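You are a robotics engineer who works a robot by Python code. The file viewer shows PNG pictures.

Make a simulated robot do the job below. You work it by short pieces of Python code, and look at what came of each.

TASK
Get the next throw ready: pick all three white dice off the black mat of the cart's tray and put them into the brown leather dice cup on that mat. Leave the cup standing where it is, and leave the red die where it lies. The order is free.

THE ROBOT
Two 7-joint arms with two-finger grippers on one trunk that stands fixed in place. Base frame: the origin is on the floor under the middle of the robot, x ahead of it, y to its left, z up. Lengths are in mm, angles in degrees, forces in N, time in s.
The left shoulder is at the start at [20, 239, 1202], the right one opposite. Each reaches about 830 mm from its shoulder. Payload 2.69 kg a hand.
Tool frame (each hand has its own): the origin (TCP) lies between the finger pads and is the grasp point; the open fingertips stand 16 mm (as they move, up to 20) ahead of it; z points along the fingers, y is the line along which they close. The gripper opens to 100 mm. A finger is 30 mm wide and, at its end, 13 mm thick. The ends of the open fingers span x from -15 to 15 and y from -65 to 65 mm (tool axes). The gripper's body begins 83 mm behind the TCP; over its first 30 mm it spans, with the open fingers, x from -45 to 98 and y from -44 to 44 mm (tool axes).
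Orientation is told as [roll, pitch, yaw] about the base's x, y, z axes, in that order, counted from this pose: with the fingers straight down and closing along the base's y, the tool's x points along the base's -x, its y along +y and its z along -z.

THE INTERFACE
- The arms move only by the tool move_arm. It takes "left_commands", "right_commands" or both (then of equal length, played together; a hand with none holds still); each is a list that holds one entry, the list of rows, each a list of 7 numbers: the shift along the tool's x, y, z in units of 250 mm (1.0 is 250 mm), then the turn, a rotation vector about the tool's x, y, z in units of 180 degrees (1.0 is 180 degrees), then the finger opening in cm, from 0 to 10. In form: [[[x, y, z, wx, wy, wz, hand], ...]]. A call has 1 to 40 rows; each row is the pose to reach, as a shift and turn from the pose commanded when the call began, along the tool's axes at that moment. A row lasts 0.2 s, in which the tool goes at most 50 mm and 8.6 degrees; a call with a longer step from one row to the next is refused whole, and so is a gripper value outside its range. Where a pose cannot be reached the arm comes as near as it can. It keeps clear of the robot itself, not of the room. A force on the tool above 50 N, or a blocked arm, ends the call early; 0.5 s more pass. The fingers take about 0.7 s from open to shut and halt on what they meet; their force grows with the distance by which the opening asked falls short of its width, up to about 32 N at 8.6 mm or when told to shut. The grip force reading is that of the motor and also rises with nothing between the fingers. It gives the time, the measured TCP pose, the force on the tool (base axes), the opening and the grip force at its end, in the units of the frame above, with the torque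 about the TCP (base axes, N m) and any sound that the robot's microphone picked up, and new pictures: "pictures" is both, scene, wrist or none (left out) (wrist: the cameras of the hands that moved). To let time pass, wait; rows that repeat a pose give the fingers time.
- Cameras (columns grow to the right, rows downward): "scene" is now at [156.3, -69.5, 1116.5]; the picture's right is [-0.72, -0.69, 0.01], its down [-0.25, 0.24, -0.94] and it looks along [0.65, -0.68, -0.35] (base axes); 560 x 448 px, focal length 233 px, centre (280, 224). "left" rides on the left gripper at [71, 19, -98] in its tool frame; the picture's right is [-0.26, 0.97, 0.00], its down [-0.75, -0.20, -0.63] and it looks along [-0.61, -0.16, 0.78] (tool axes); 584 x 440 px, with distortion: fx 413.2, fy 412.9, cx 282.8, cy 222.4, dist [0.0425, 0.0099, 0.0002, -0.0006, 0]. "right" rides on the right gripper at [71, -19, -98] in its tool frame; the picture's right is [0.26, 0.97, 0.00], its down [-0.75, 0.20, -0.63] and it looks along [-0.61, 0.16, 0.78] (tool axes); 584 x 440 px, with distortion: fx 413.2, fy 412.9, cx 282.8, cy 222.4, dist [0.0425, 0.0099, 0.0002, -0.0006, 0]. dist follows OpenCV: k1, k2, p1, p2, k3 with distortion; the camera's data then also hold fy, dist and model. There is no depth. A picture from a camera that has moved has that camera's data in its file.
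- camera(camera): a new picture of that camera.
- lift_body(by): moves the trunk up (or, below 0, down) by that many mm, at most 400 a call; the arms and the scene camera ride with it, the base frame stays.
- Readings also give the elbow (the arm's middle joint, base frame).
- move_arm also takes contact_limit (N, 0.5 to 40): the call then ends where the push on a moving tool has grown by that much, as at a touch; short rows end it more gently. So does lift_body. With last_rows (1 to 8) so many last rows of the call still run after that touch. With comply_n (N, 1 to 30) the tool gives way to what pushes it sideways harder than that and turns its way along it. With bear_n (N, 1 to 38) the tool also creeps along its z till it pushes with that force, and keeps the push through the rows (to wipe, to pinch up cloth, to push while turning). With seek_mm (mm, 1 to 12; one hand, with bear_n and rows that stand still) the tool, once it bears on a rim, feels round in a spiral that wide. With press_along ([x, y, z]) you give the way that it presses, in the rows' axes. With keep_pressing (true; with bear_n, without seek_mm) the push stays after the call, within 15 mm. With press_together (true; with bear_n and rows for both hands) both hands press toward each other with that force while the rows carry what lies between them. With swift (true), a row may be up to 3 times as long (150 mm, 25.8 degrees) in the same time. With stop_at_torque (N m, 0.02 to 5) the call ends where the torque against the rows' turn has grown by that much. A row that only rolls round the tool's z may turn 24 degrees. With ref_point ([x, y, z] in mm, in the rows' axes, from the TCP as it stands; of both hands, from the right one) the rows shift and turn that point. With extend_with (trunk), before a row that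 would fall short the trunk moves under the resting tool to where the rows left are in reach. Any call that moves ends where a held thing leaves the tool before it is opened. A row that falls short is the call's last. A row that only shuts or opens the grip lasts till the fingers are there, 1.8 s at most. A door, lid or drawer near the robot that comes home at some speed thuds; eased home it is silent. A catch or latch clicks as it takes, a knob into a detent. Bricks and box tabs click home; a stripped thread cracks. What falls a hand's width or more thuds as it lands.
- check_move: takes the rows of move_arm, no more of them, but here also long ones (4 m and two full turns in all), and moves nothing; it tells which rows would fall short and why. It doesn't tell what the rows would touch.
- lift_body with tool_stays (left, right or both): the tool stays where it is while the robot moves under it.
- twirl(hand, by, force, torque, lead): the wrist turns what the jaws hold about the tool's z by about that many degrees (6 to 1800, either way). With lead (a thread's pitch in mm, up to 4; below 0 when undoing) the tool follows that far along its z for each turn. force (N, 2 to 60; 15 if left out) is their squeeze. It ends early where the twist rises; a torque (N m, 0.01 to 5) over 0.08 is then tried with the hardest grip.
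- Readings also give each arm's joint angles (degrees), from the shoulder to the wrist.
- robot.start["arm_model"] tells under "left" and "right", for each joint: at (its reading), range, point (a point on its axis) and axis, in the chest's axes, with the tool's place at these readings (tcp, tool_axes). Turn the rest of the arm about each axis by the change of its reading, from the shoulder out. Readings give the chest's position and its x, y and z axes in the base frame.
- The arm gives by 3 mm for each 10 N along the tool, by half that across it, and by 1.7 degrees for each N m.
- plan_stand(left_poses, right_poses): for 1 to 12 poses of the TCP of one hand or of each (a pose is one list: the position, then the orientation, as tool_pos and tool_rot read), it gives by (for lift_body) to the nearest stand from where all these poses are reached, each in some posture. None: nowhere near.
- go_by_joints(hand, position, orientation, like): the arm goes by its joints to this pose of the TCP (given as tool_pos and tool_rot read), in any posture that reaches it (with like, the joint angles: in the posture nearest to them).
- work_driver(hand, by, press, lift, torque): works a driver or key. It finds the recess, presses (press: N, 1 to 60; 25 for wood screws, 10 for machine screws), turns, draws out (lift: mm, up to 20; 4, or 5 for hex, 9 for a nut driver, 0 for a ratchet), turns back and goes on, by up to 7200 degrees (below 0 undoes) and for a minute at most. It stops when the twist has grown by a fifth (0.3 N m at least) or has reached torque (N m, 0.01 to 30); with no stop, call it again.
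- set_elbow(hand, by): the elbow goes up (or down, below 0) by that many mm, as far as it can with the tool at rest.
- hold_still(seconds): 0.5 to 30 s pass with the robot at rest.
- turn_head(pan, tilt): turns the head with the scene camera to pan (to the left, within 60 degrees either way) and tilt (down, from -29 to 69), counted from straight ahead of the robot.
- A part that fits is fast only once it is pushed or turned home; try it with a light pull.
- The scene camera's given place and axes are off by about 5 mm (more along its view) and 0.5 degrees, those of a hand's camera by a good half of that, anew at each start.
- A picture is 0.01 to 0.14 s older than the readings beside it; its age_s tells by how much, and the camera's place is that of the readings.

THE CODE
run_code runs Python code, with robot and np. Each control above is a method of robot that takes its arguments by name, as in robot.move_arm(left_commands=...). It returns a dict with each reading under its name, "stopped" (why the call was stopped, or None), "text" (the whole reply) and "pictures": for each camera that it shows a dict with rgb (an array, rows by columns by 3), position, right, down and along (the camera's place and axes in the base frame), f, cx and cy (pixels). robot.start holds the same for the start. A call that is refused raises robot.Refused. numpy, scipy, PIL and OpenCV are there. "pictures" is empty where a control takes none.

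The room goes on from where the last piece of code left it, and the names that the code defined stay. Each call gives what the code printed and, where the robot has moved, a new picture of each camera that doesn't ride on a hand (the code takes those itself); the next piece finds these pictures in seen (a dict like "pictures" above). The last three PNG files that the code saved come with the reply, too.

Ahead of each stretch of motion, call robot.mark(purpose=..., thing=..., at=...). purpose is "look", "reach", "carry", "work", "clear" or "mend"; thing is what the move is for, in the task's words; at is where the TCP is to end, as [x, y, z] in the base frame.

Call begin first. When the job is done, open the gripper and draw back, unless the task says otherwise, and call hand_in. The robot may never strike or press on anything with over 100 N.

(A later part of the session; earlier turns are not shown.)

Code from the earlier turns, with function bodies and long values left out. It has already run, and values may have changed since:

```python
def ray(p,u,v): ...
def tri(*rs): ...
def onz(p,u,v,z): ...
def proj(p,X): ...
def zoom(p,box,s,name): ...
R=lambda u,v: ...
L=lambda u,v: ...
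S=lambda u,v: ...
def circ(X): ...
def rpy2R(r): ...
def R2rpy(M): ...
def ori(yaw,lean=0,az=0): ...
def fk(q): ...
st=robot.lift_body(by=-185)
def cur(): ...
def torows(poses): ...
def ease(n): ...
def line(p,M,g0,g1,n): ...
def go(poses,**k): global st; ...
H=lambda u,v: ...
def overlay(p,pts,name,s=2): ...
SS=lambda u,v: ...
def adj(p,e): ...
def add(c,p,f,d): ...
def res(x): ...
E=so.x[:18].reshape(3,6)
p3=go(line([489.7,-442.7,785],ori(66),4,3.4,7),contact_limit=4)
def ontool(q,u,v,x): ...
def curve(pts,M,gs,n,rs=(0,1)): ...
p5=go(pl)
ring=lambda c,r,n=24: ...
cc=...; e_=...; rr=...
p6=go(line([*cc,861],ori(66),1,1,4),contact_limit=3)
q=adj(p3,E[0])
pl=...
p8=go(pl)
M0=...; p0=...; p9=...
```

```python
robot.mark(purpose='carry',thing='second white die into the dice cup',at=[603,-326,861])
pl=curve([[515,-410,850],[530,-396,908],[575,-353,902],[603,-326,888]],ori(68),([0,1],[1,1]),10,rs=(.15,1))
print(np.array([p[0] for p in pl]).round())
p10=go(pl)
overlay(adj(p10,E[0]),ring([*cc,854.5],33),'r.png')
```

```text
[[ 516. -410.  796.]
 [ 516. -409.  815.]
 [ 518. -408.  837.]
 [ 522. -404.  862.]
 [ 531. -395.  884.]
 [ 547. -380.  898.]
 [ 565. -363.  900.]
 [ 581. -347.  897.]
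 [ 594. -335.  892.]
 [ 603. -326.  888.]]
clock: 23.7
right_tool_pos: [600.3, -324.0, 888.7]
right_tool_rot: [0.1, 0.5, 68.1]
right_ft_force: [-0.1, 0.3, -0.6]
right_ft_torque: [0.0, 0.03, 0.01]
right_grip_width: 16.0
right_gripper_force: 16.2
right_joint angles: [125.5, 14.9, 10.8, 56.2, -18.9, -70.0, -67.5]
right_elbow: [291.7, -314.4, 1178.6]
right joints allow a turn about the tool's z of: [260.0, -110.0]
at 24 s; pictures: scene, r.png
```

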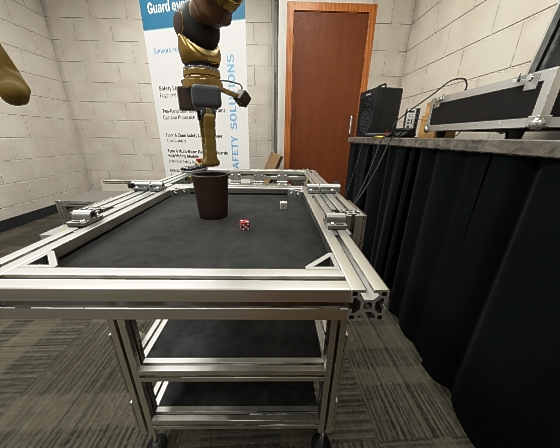

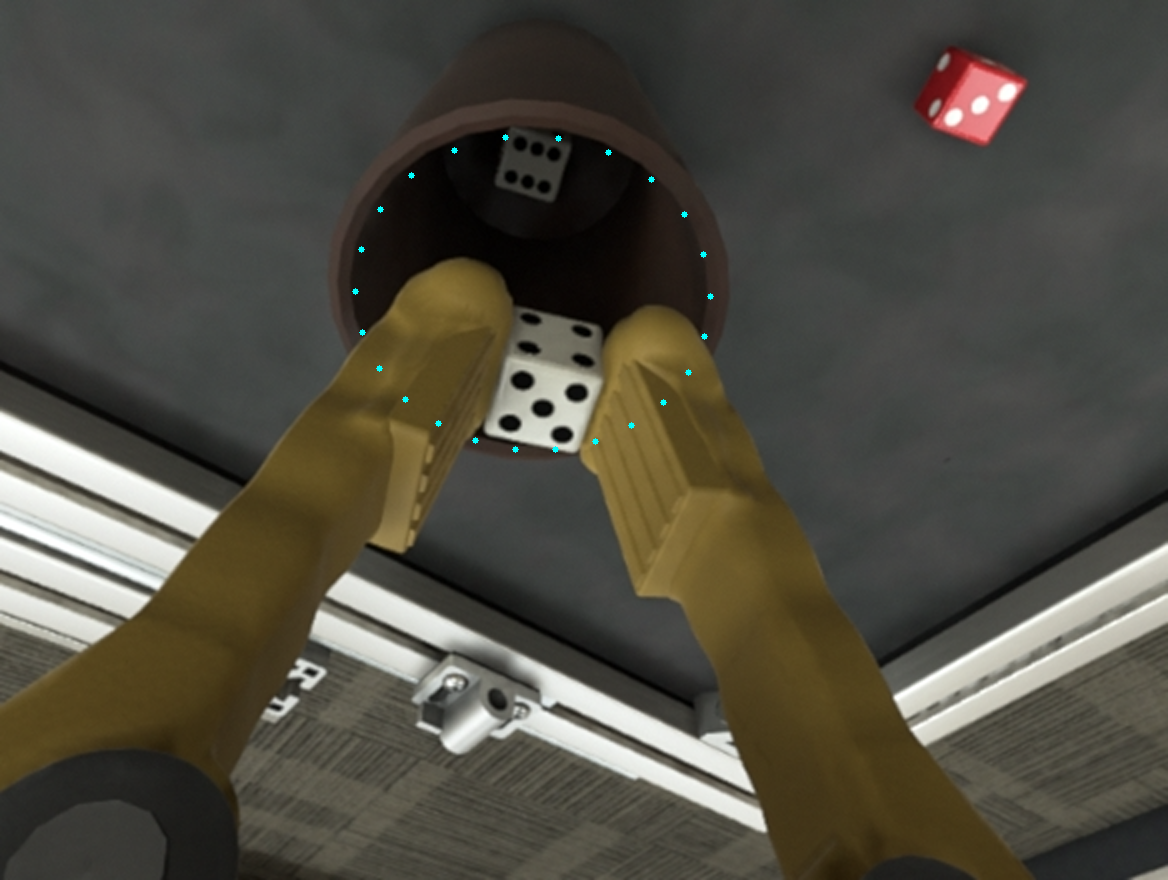

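```python
p11=go(line([601.2,-326,860.5],ori(68),1,1,4),contact_limit=3)
if st['stopped'] is None:
    robot.mark(purpose='clear',thing='second white die',at=[603,-326,861])
    p0,M0=cur();p11=go([(p0,M0,2.1)])
zoom(p11,(0,0,584,440),2,'r.png')
zoom(robot.camera(camera='scene')['pictures']['scene'],(160,90,320,240),7,'s.png')
```

```text
clock: 25.4
right_tool_pos: [600.4, -327.4, 861.6]
right_tool_rot: [0.0, 0.1, 68.1]
right_ft_force: [0.0, -0.4, -0.2]
right_ft_torque: [0.01, 0.02, 0.0]
right_grip_width: 16.0
right_gripper_force: 15.9
right_joint angles: [123.1, 15.5, 10.7, 57.2, -18.9, -66.5, -67.7]
right_elbow: [295.5, -319.6, 1164.5]
right joints allow a turn about the tool's z of: [270.0, -110.0]
clock: 25.9
right_tool_pos: [602.2, -328.4, 860.0]
right_tool_rot: [0.2, 0.0, 68.0]
right_ft_force: [-0.3, 0.1, -0.7]
right_mean force: [0.04, -0.02, -0.14]
right_ft_torque: [-0.03, 0.0, 0.01]
right_grip_width: 20.9
right_gripper_force: 0.0
right_joint angles: [123.0, 15.6, 10.8, 56.9, -18.9, -66.8, -67.8]
right_elbow: [296.0, -321.2, 1161.0]
right joints allow a turn about the tool's z of: [270.0, -110.0]
at 26 s; pictures: scene, r.png, s.png
```

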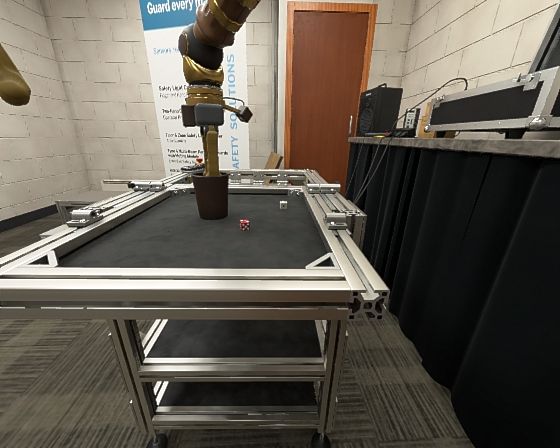

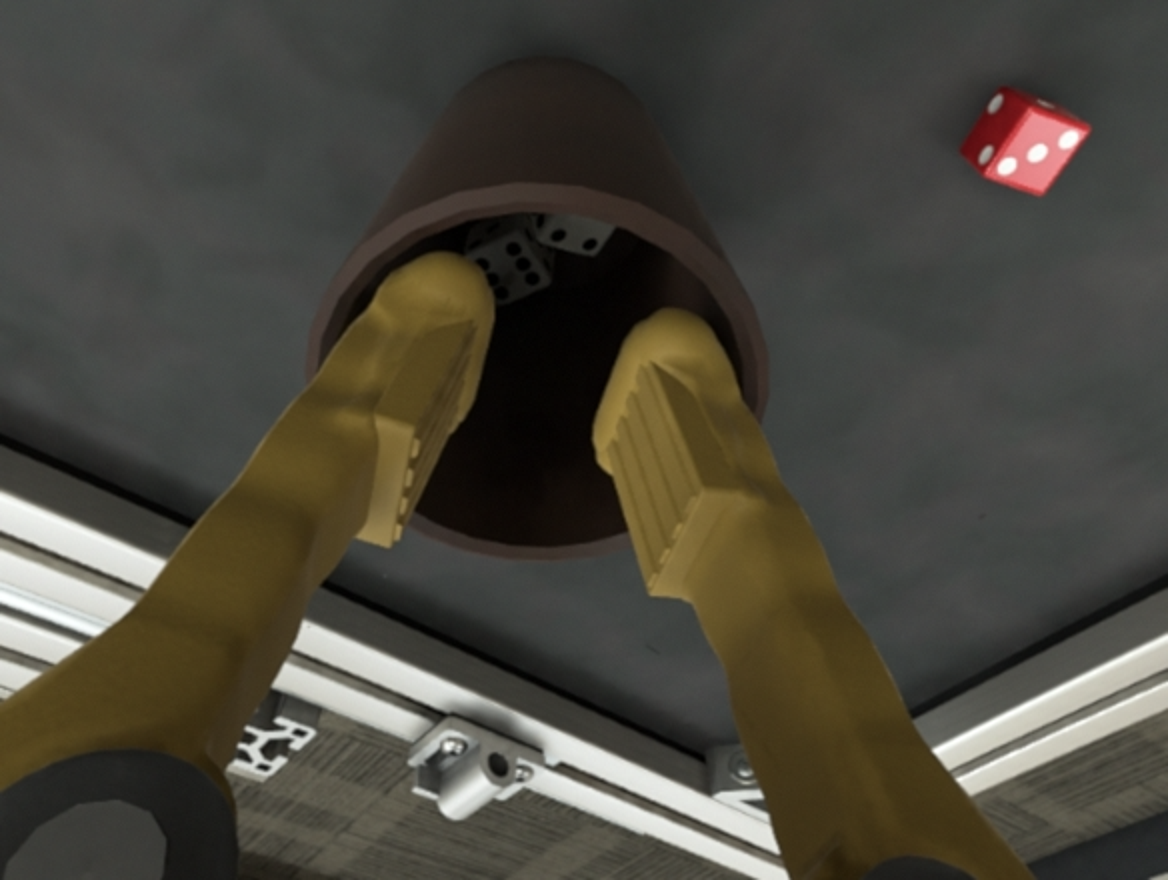

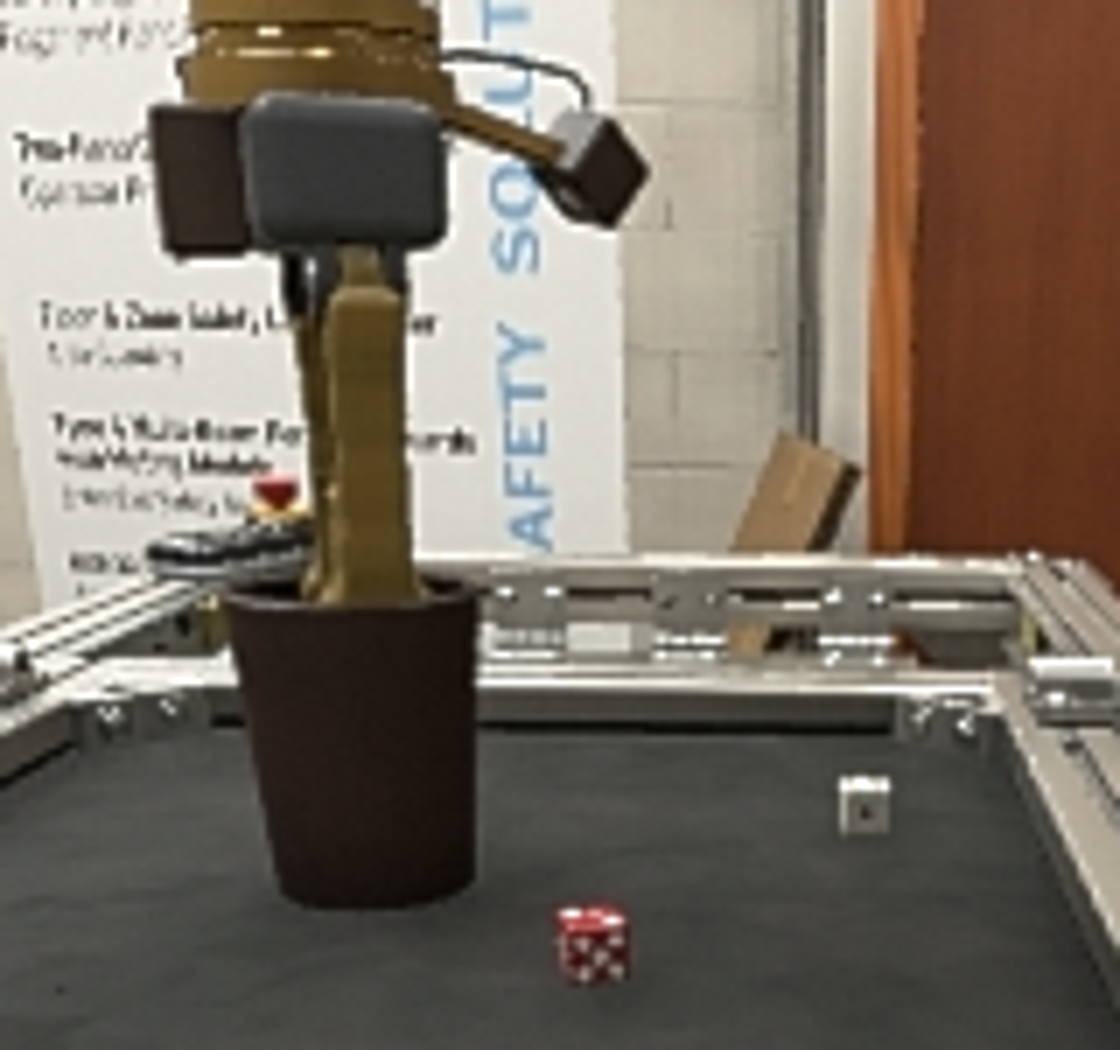

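```python
robot.mark(purpose='reach',thing='third white die',at=[538.6,-479.7,783])
pl=curve([[602.3,-328.2,900],[588,-362,907],[546,-462,885],[538.6,-479.7,850],[538.6,-479.7,808]],ori(50),([0,.18,.7,1],[2.1,2.1,3.4,3.4]),13,rs=(.15,.85))
print(np.array([p[0] for p in pl]).round())
t=robot.check_move(right_commands=[torows(pl+[([538.6,-479.7,782],ori(50),3.4)])])['text'];print(t)
assert 'every row' in t
p12=go(pl)
overlay(adj(p12,E[0]),[[538.6,-479.7,779]],'r.png')
```

```text
[[ 602. -329.  872.]
 [ 601. -332.  886.]
 [ 596. -344.  899.]
 [ 588. -363.  902.]
 [ 579. -383.  900.]
 [ 570. -405.  896.]
 [ 561. -426.  890.]
 [ 553. -446.  882.]
 [ 546. -463.  870.]
 [ 541. -474.  853.]
 [ 539. -478.  835.]
 [ 539. -479.  820.]
 [ 539. -480.  808.]]
every row is in reach
clock: 29.3
right_tool_pos: [538.5, -478.9, 806.8]
right_tool_rot: [-0.1, -0.3, 49.7]
right_ft_force: [0.7, 1.0, 0.8]
right_ft_torque: [0.01, -0.02, -0.01]
right_grip_width: 32.7
right_gripper_force: 0.0
right_joint angles: [125.6, 30.8, 0.6, 65.2, -20.6, -57.1, -64.2]
right_elbow: [260.9, -400.7, 1154.9]
right joints allow a turn about the tool's z of: [270.0, -120.0]
at 29 s; pictures: scene, r.png
```

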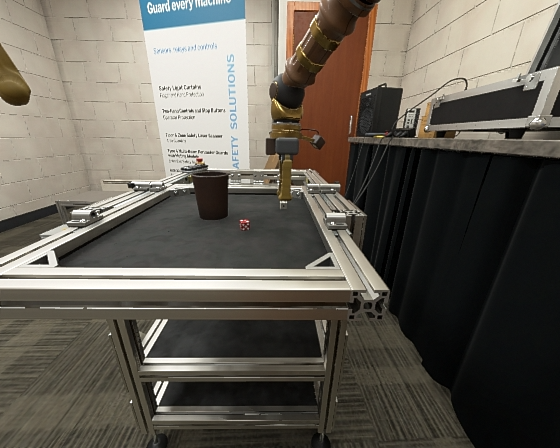

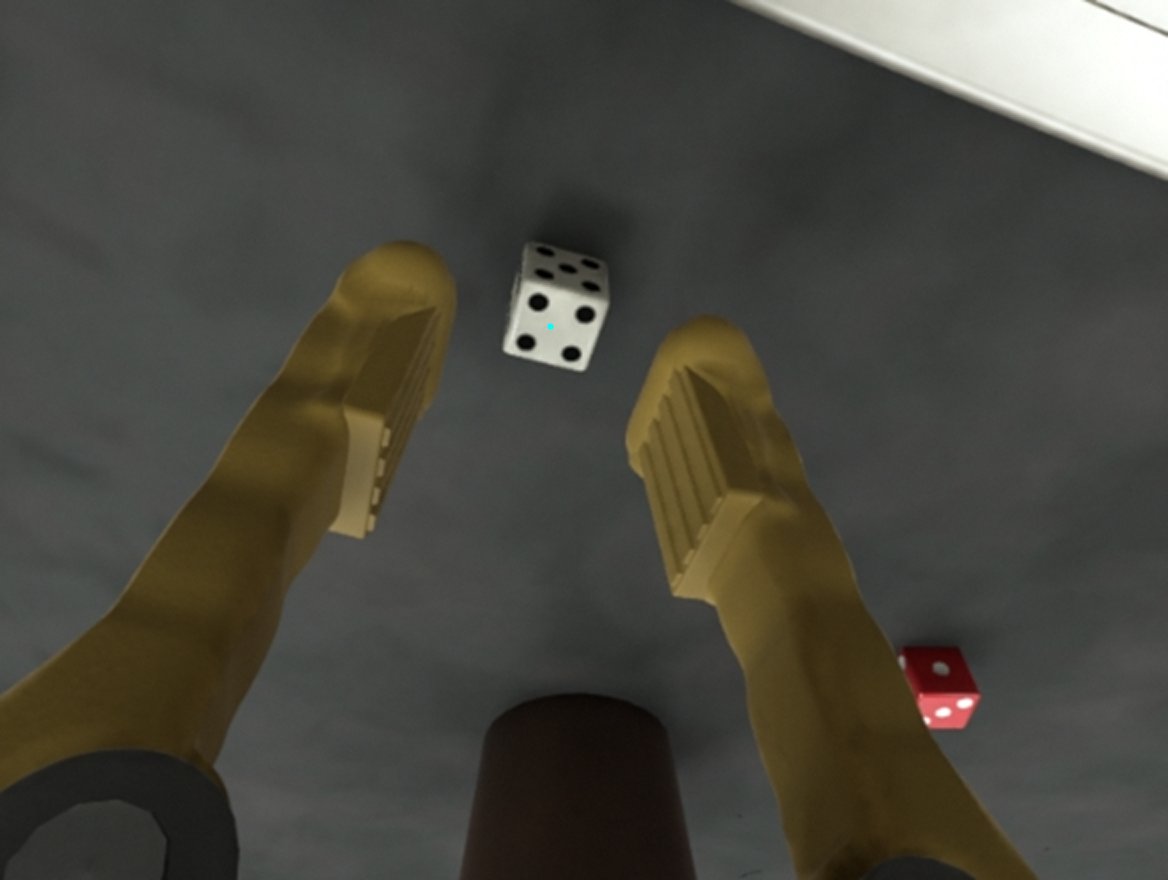

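```python
p0,M0=cur()
p13=go(line(p0+[-.5,.3,-25],M0,3.4,3.4,4),contact_limit=4)
if st['right_tool_pos'][2]<786:
    p0,M0=cur();p13=go([(p0,M0,1.0)])
zoom(p13,(0,0,584,440),2,'r.png')
```

```text
clock: 30.9
right_tool_pos: [540.3, -477.7, 781.4]
right_tool_rot: [0.0, -0.4, 49.8]
right_ft_force: [0.2, 0.5, -0.9]
right_ft_torque: [-0.01, 0.02, -0.03]
right_grip_width: 32.7
right_gripper_force: 0.1
right_joint angles: [122.6, 31.0, 1.2, 65.0, -20.3, -54.4, -64.3]
right_elbow: [269.7, -402.7, 1143.6]
right joints allow a turn about the tool's z of: [270.0, -120.0]
clock: 31.7
right_tool_pos: [540.2, -478.0, 780.9]
right_tool_rot: [0.0, -0.5, 49.9]
right_ft_force: [0.2, -0.7, -0.1]
right_mean force: [0.12, 0.15, 0.13]
right_ft_torque: [0.03, -0.01, 0.04]
right_grip_width: 15.9
right_gripper_force: 16.7
right_joint angles: [122.4, 31.1, 1.3, 64.9, -20.3, -54.6, -64.4]
right_elbow: [269.4, -403.6, 1142.7]
right joints allow a turn about the tool's z of: [270.0, -120.0]
at 32 s; pictures: scene, r.png
```

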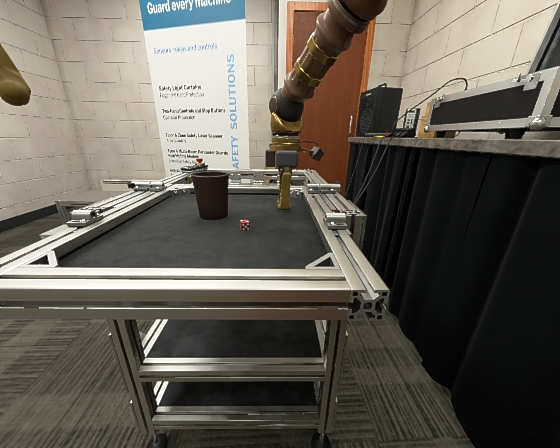

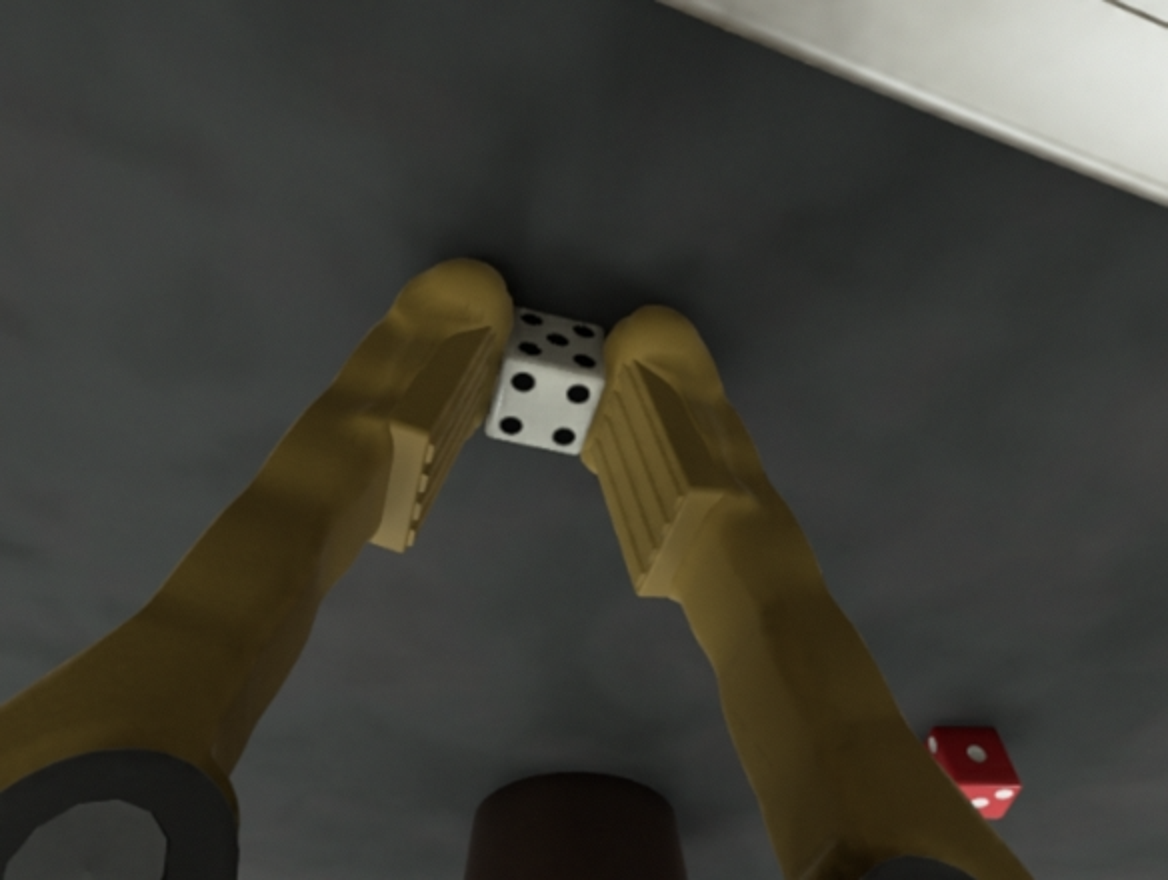

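```python
robot.mark(purpose='carry',thing='third white die into the dice cup',at=[603,-326.5,861])
pl=curve([[540,-478,845],[557,-440,903],[586,-370,902],[604,-326.5,888]],ori(60),([0,1],[1,1]),11,rs=(.15,1))
p14=go(pl)
overlay(adj(p14,E[0]),ring([*cc,854.5],33),'r.png')
```

```text
clock: 34.4
right_tool_pos: [602.6, -325.9, 888.3]
right_tool_rot: [-0.3, 0.5, 59.8]
right_ft_force: [0.1, -0.2, 0.6]
right_ft_torque: [-0.01, 0.04, 0.02]
right_grip_width: 15.9
right_gripper_force: 16.8
right_joint angles: [125.4, 14.5, 10.0, 56.0, -18.1, -69.6, -59.7]
right_elbow: [294.8, -316.8, 1176.8]
right joints allow a turn about the tool's z of: [260.0, -120.0]
at 34 s; pictures: scene, r.png
```

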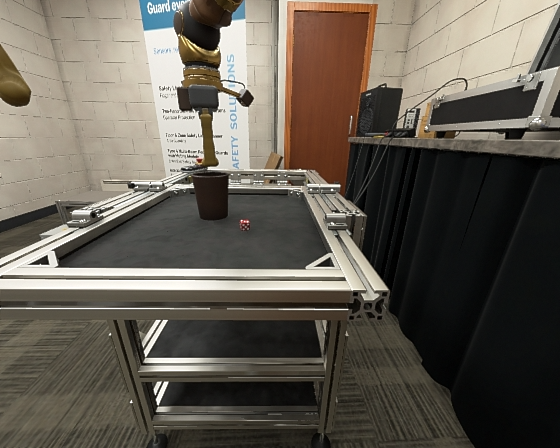

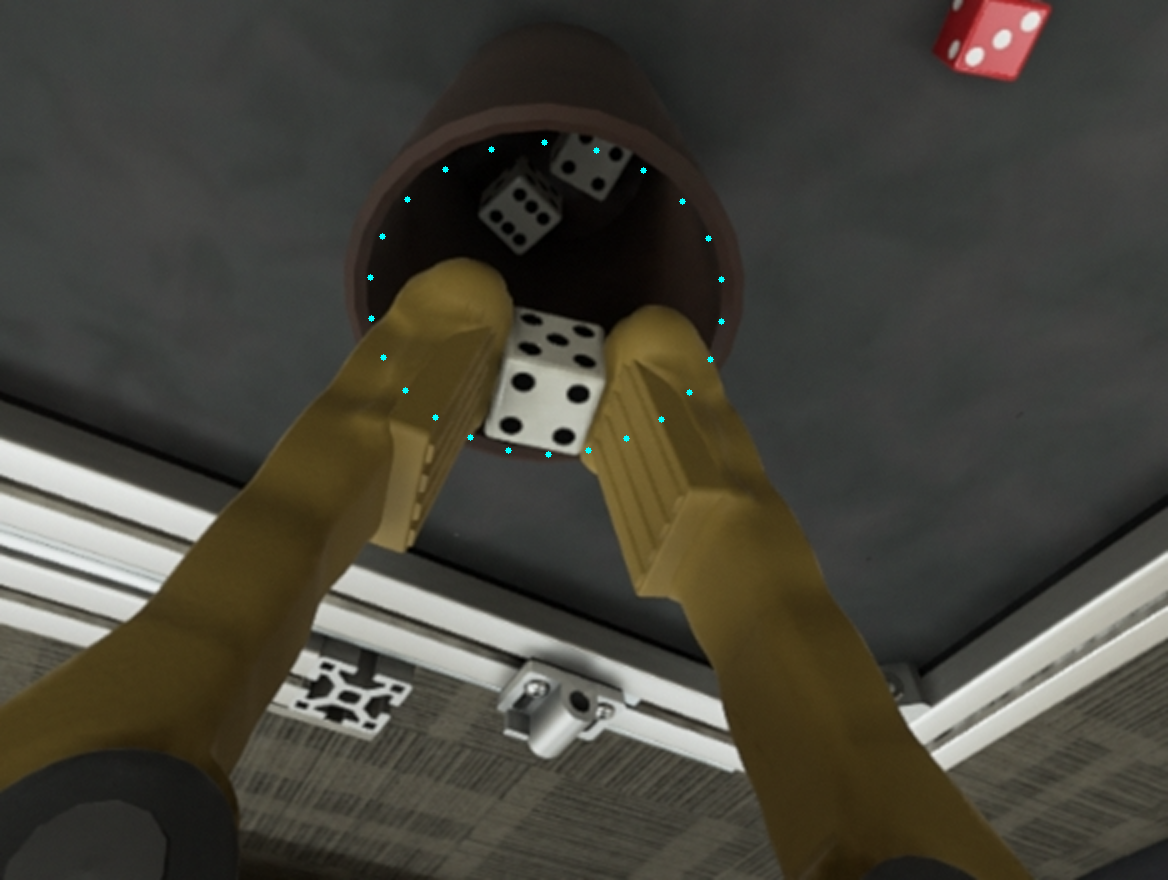

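```python
p15=go(line([602,-326.5,860.5],ori(60),1,1,4),contact_limit=3)
if st['stopped'] is None:
    robot.mark(purpose='clear',thing='third white die',at=[603,-326.5,861])
    p0,M0=cur();p15=go([(p0,M0,2.1)])
zoom(p15,(0,0,584,440),2,'r.png')
```

```text
clock: 35.9
right_tool_pos: [600.8, -327.0, 860.9]
right_tool_rot: [-0.1, -0.1, 60.0]
right_ft_force: [0.3, -0.9, -1.8]
right_ft_torque: [-0.01, -0.01, 0.0]
right_grip_width: 15.9
right_gripper_force: 16.4
right_joint angles: [123.4, 15.1, 10.1, 57.5, -18.1, -66.2, -59.9]
right_elbow: [297.0, -315.6, 1164.3]
right joints allow a turn about the tool's z of: [260.0, -120.0]
clock: 36.7
right_tool_pos: [602.3, -326.9, 861.6]
right_tool_rot: [0.2, -0.2, 60.0]
right_ft_force: [0.4, -0.4, -0.1]
right_mean force: [-0.19, -0.02, -0.01]
right_ft_torque: [0.02, -0.01, 0.0]
right_grip_width: 20.6
right_gripper_force: 0.0
right_joint angles: [123.3, 15.3, 10.1, 57.4, -18.0, -66.4, -60.1]
right_elbow: [297.1, -320.1, 1166.0]
right joints allow a turn about the tool's z of: [260.0, -120.0]
at 37 s; pictures: scene, r.png
```

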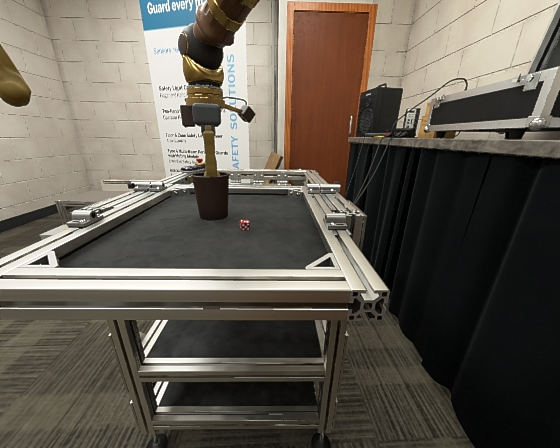

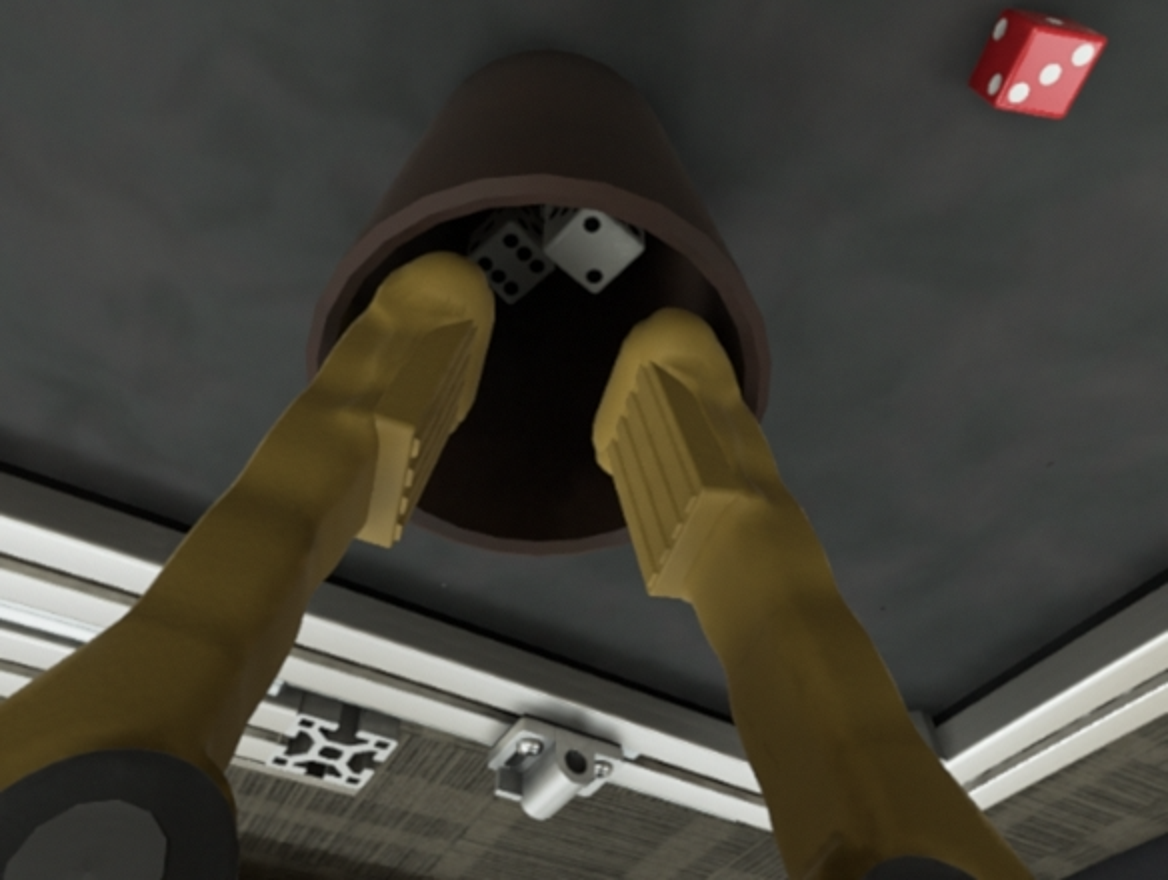

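```python
robot.mark(purpose='clear',thing='dice cup',at=[594,-326,970])
pl=curve([[602.3,-326.9,900],[600,-326.5,935],[594,-326,970]],ori(60),([0,.3,1],[2.1,2.1,10]),7)
t=robot.check_move(right_commands=[torows(pl)])['text'];print(t)
assert 'every row' in t
go(pl)
p16=robot.camera(camera='right')['pictures']['right']
zoom(p16,(0,0,584,440),2,'r.png')
b=dict(p16);b['rgb']=(255*(p16['rgb']/255.)**.5).astype(np.uint8);zoom(b,(220,0,380,130),6,'b.png')
zoom(robot.camera(camera='scene')['pictures']['scene'],(160,90,320,240),7,'s.png')
```

```text
every row is in reach
clock: 38.7
right_tool_pos: [592.4, -325.7, 969.6]
right_tool_rot: [-0.1, -0.2, 60.1]
right_ft_force: [-0.3, -0.4, -0.8]
right_ft_torque: [0.01, 0.01, 0.04]
right_grip_width: 100.1
right_gripper_force: 0.0
right_joint angles: [131.9, 14.3, 10.2, 52.5, -17.2, -79.4, -60.9]
right_elbow: [272.2, -313.3, 1204.8]
right joints allow a turn about the tool's z of: [250.0, -120.0]
at 39 s; pictures: scene, r.png, b.png, s.png
```

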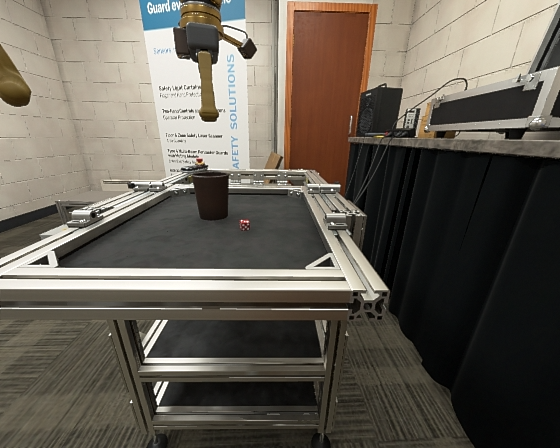

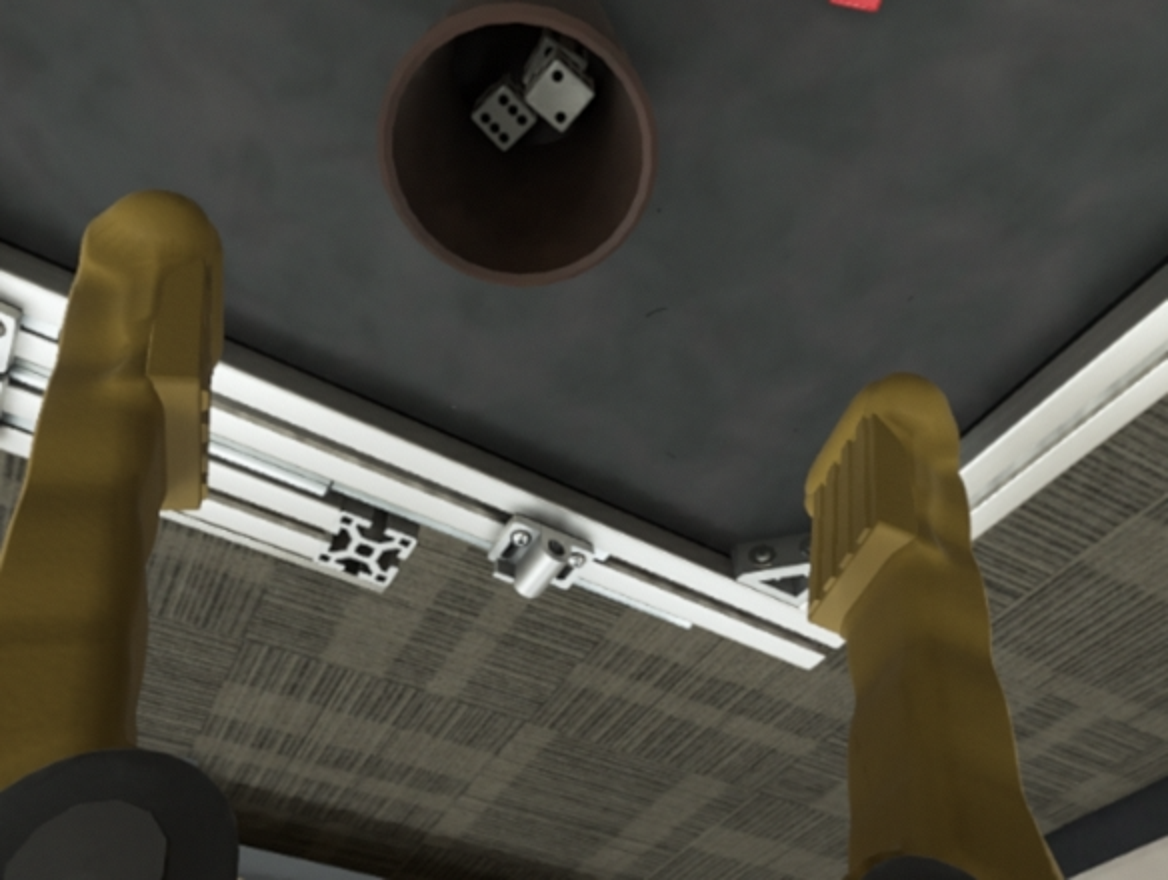

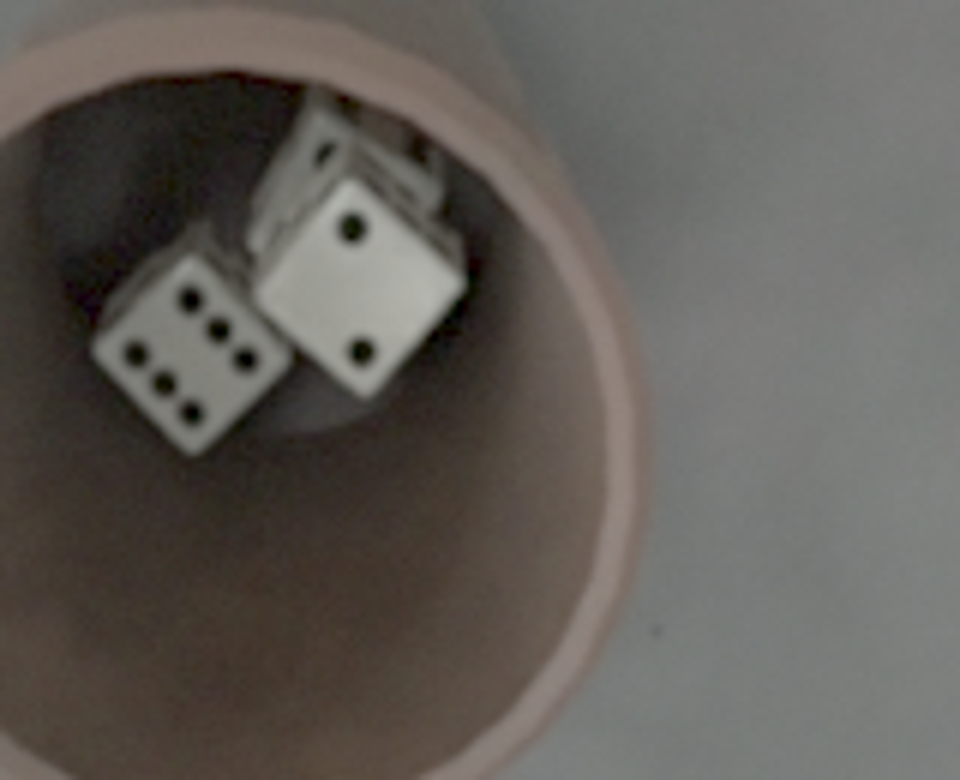

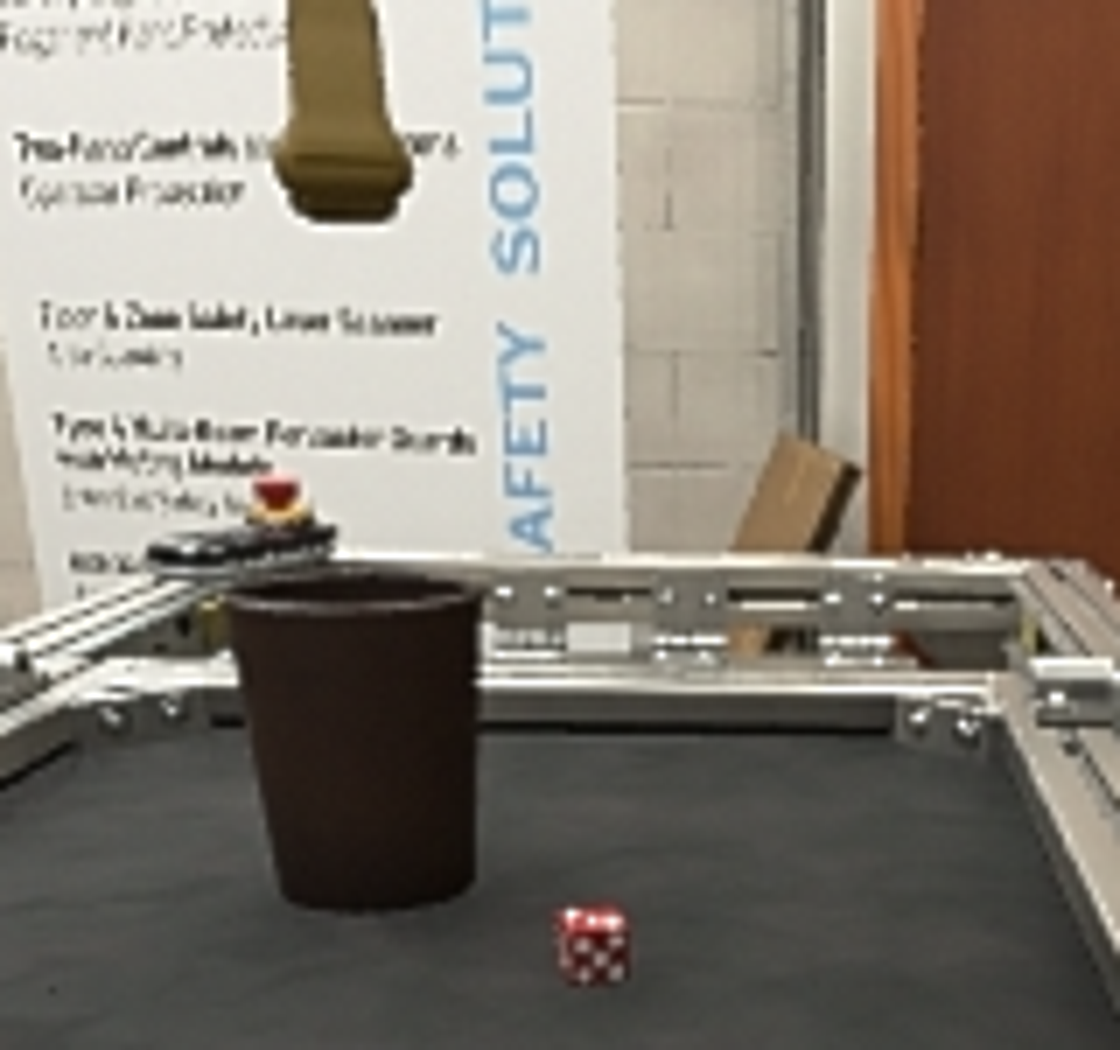

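Request:
hand_in()

```text
Handed in.
```

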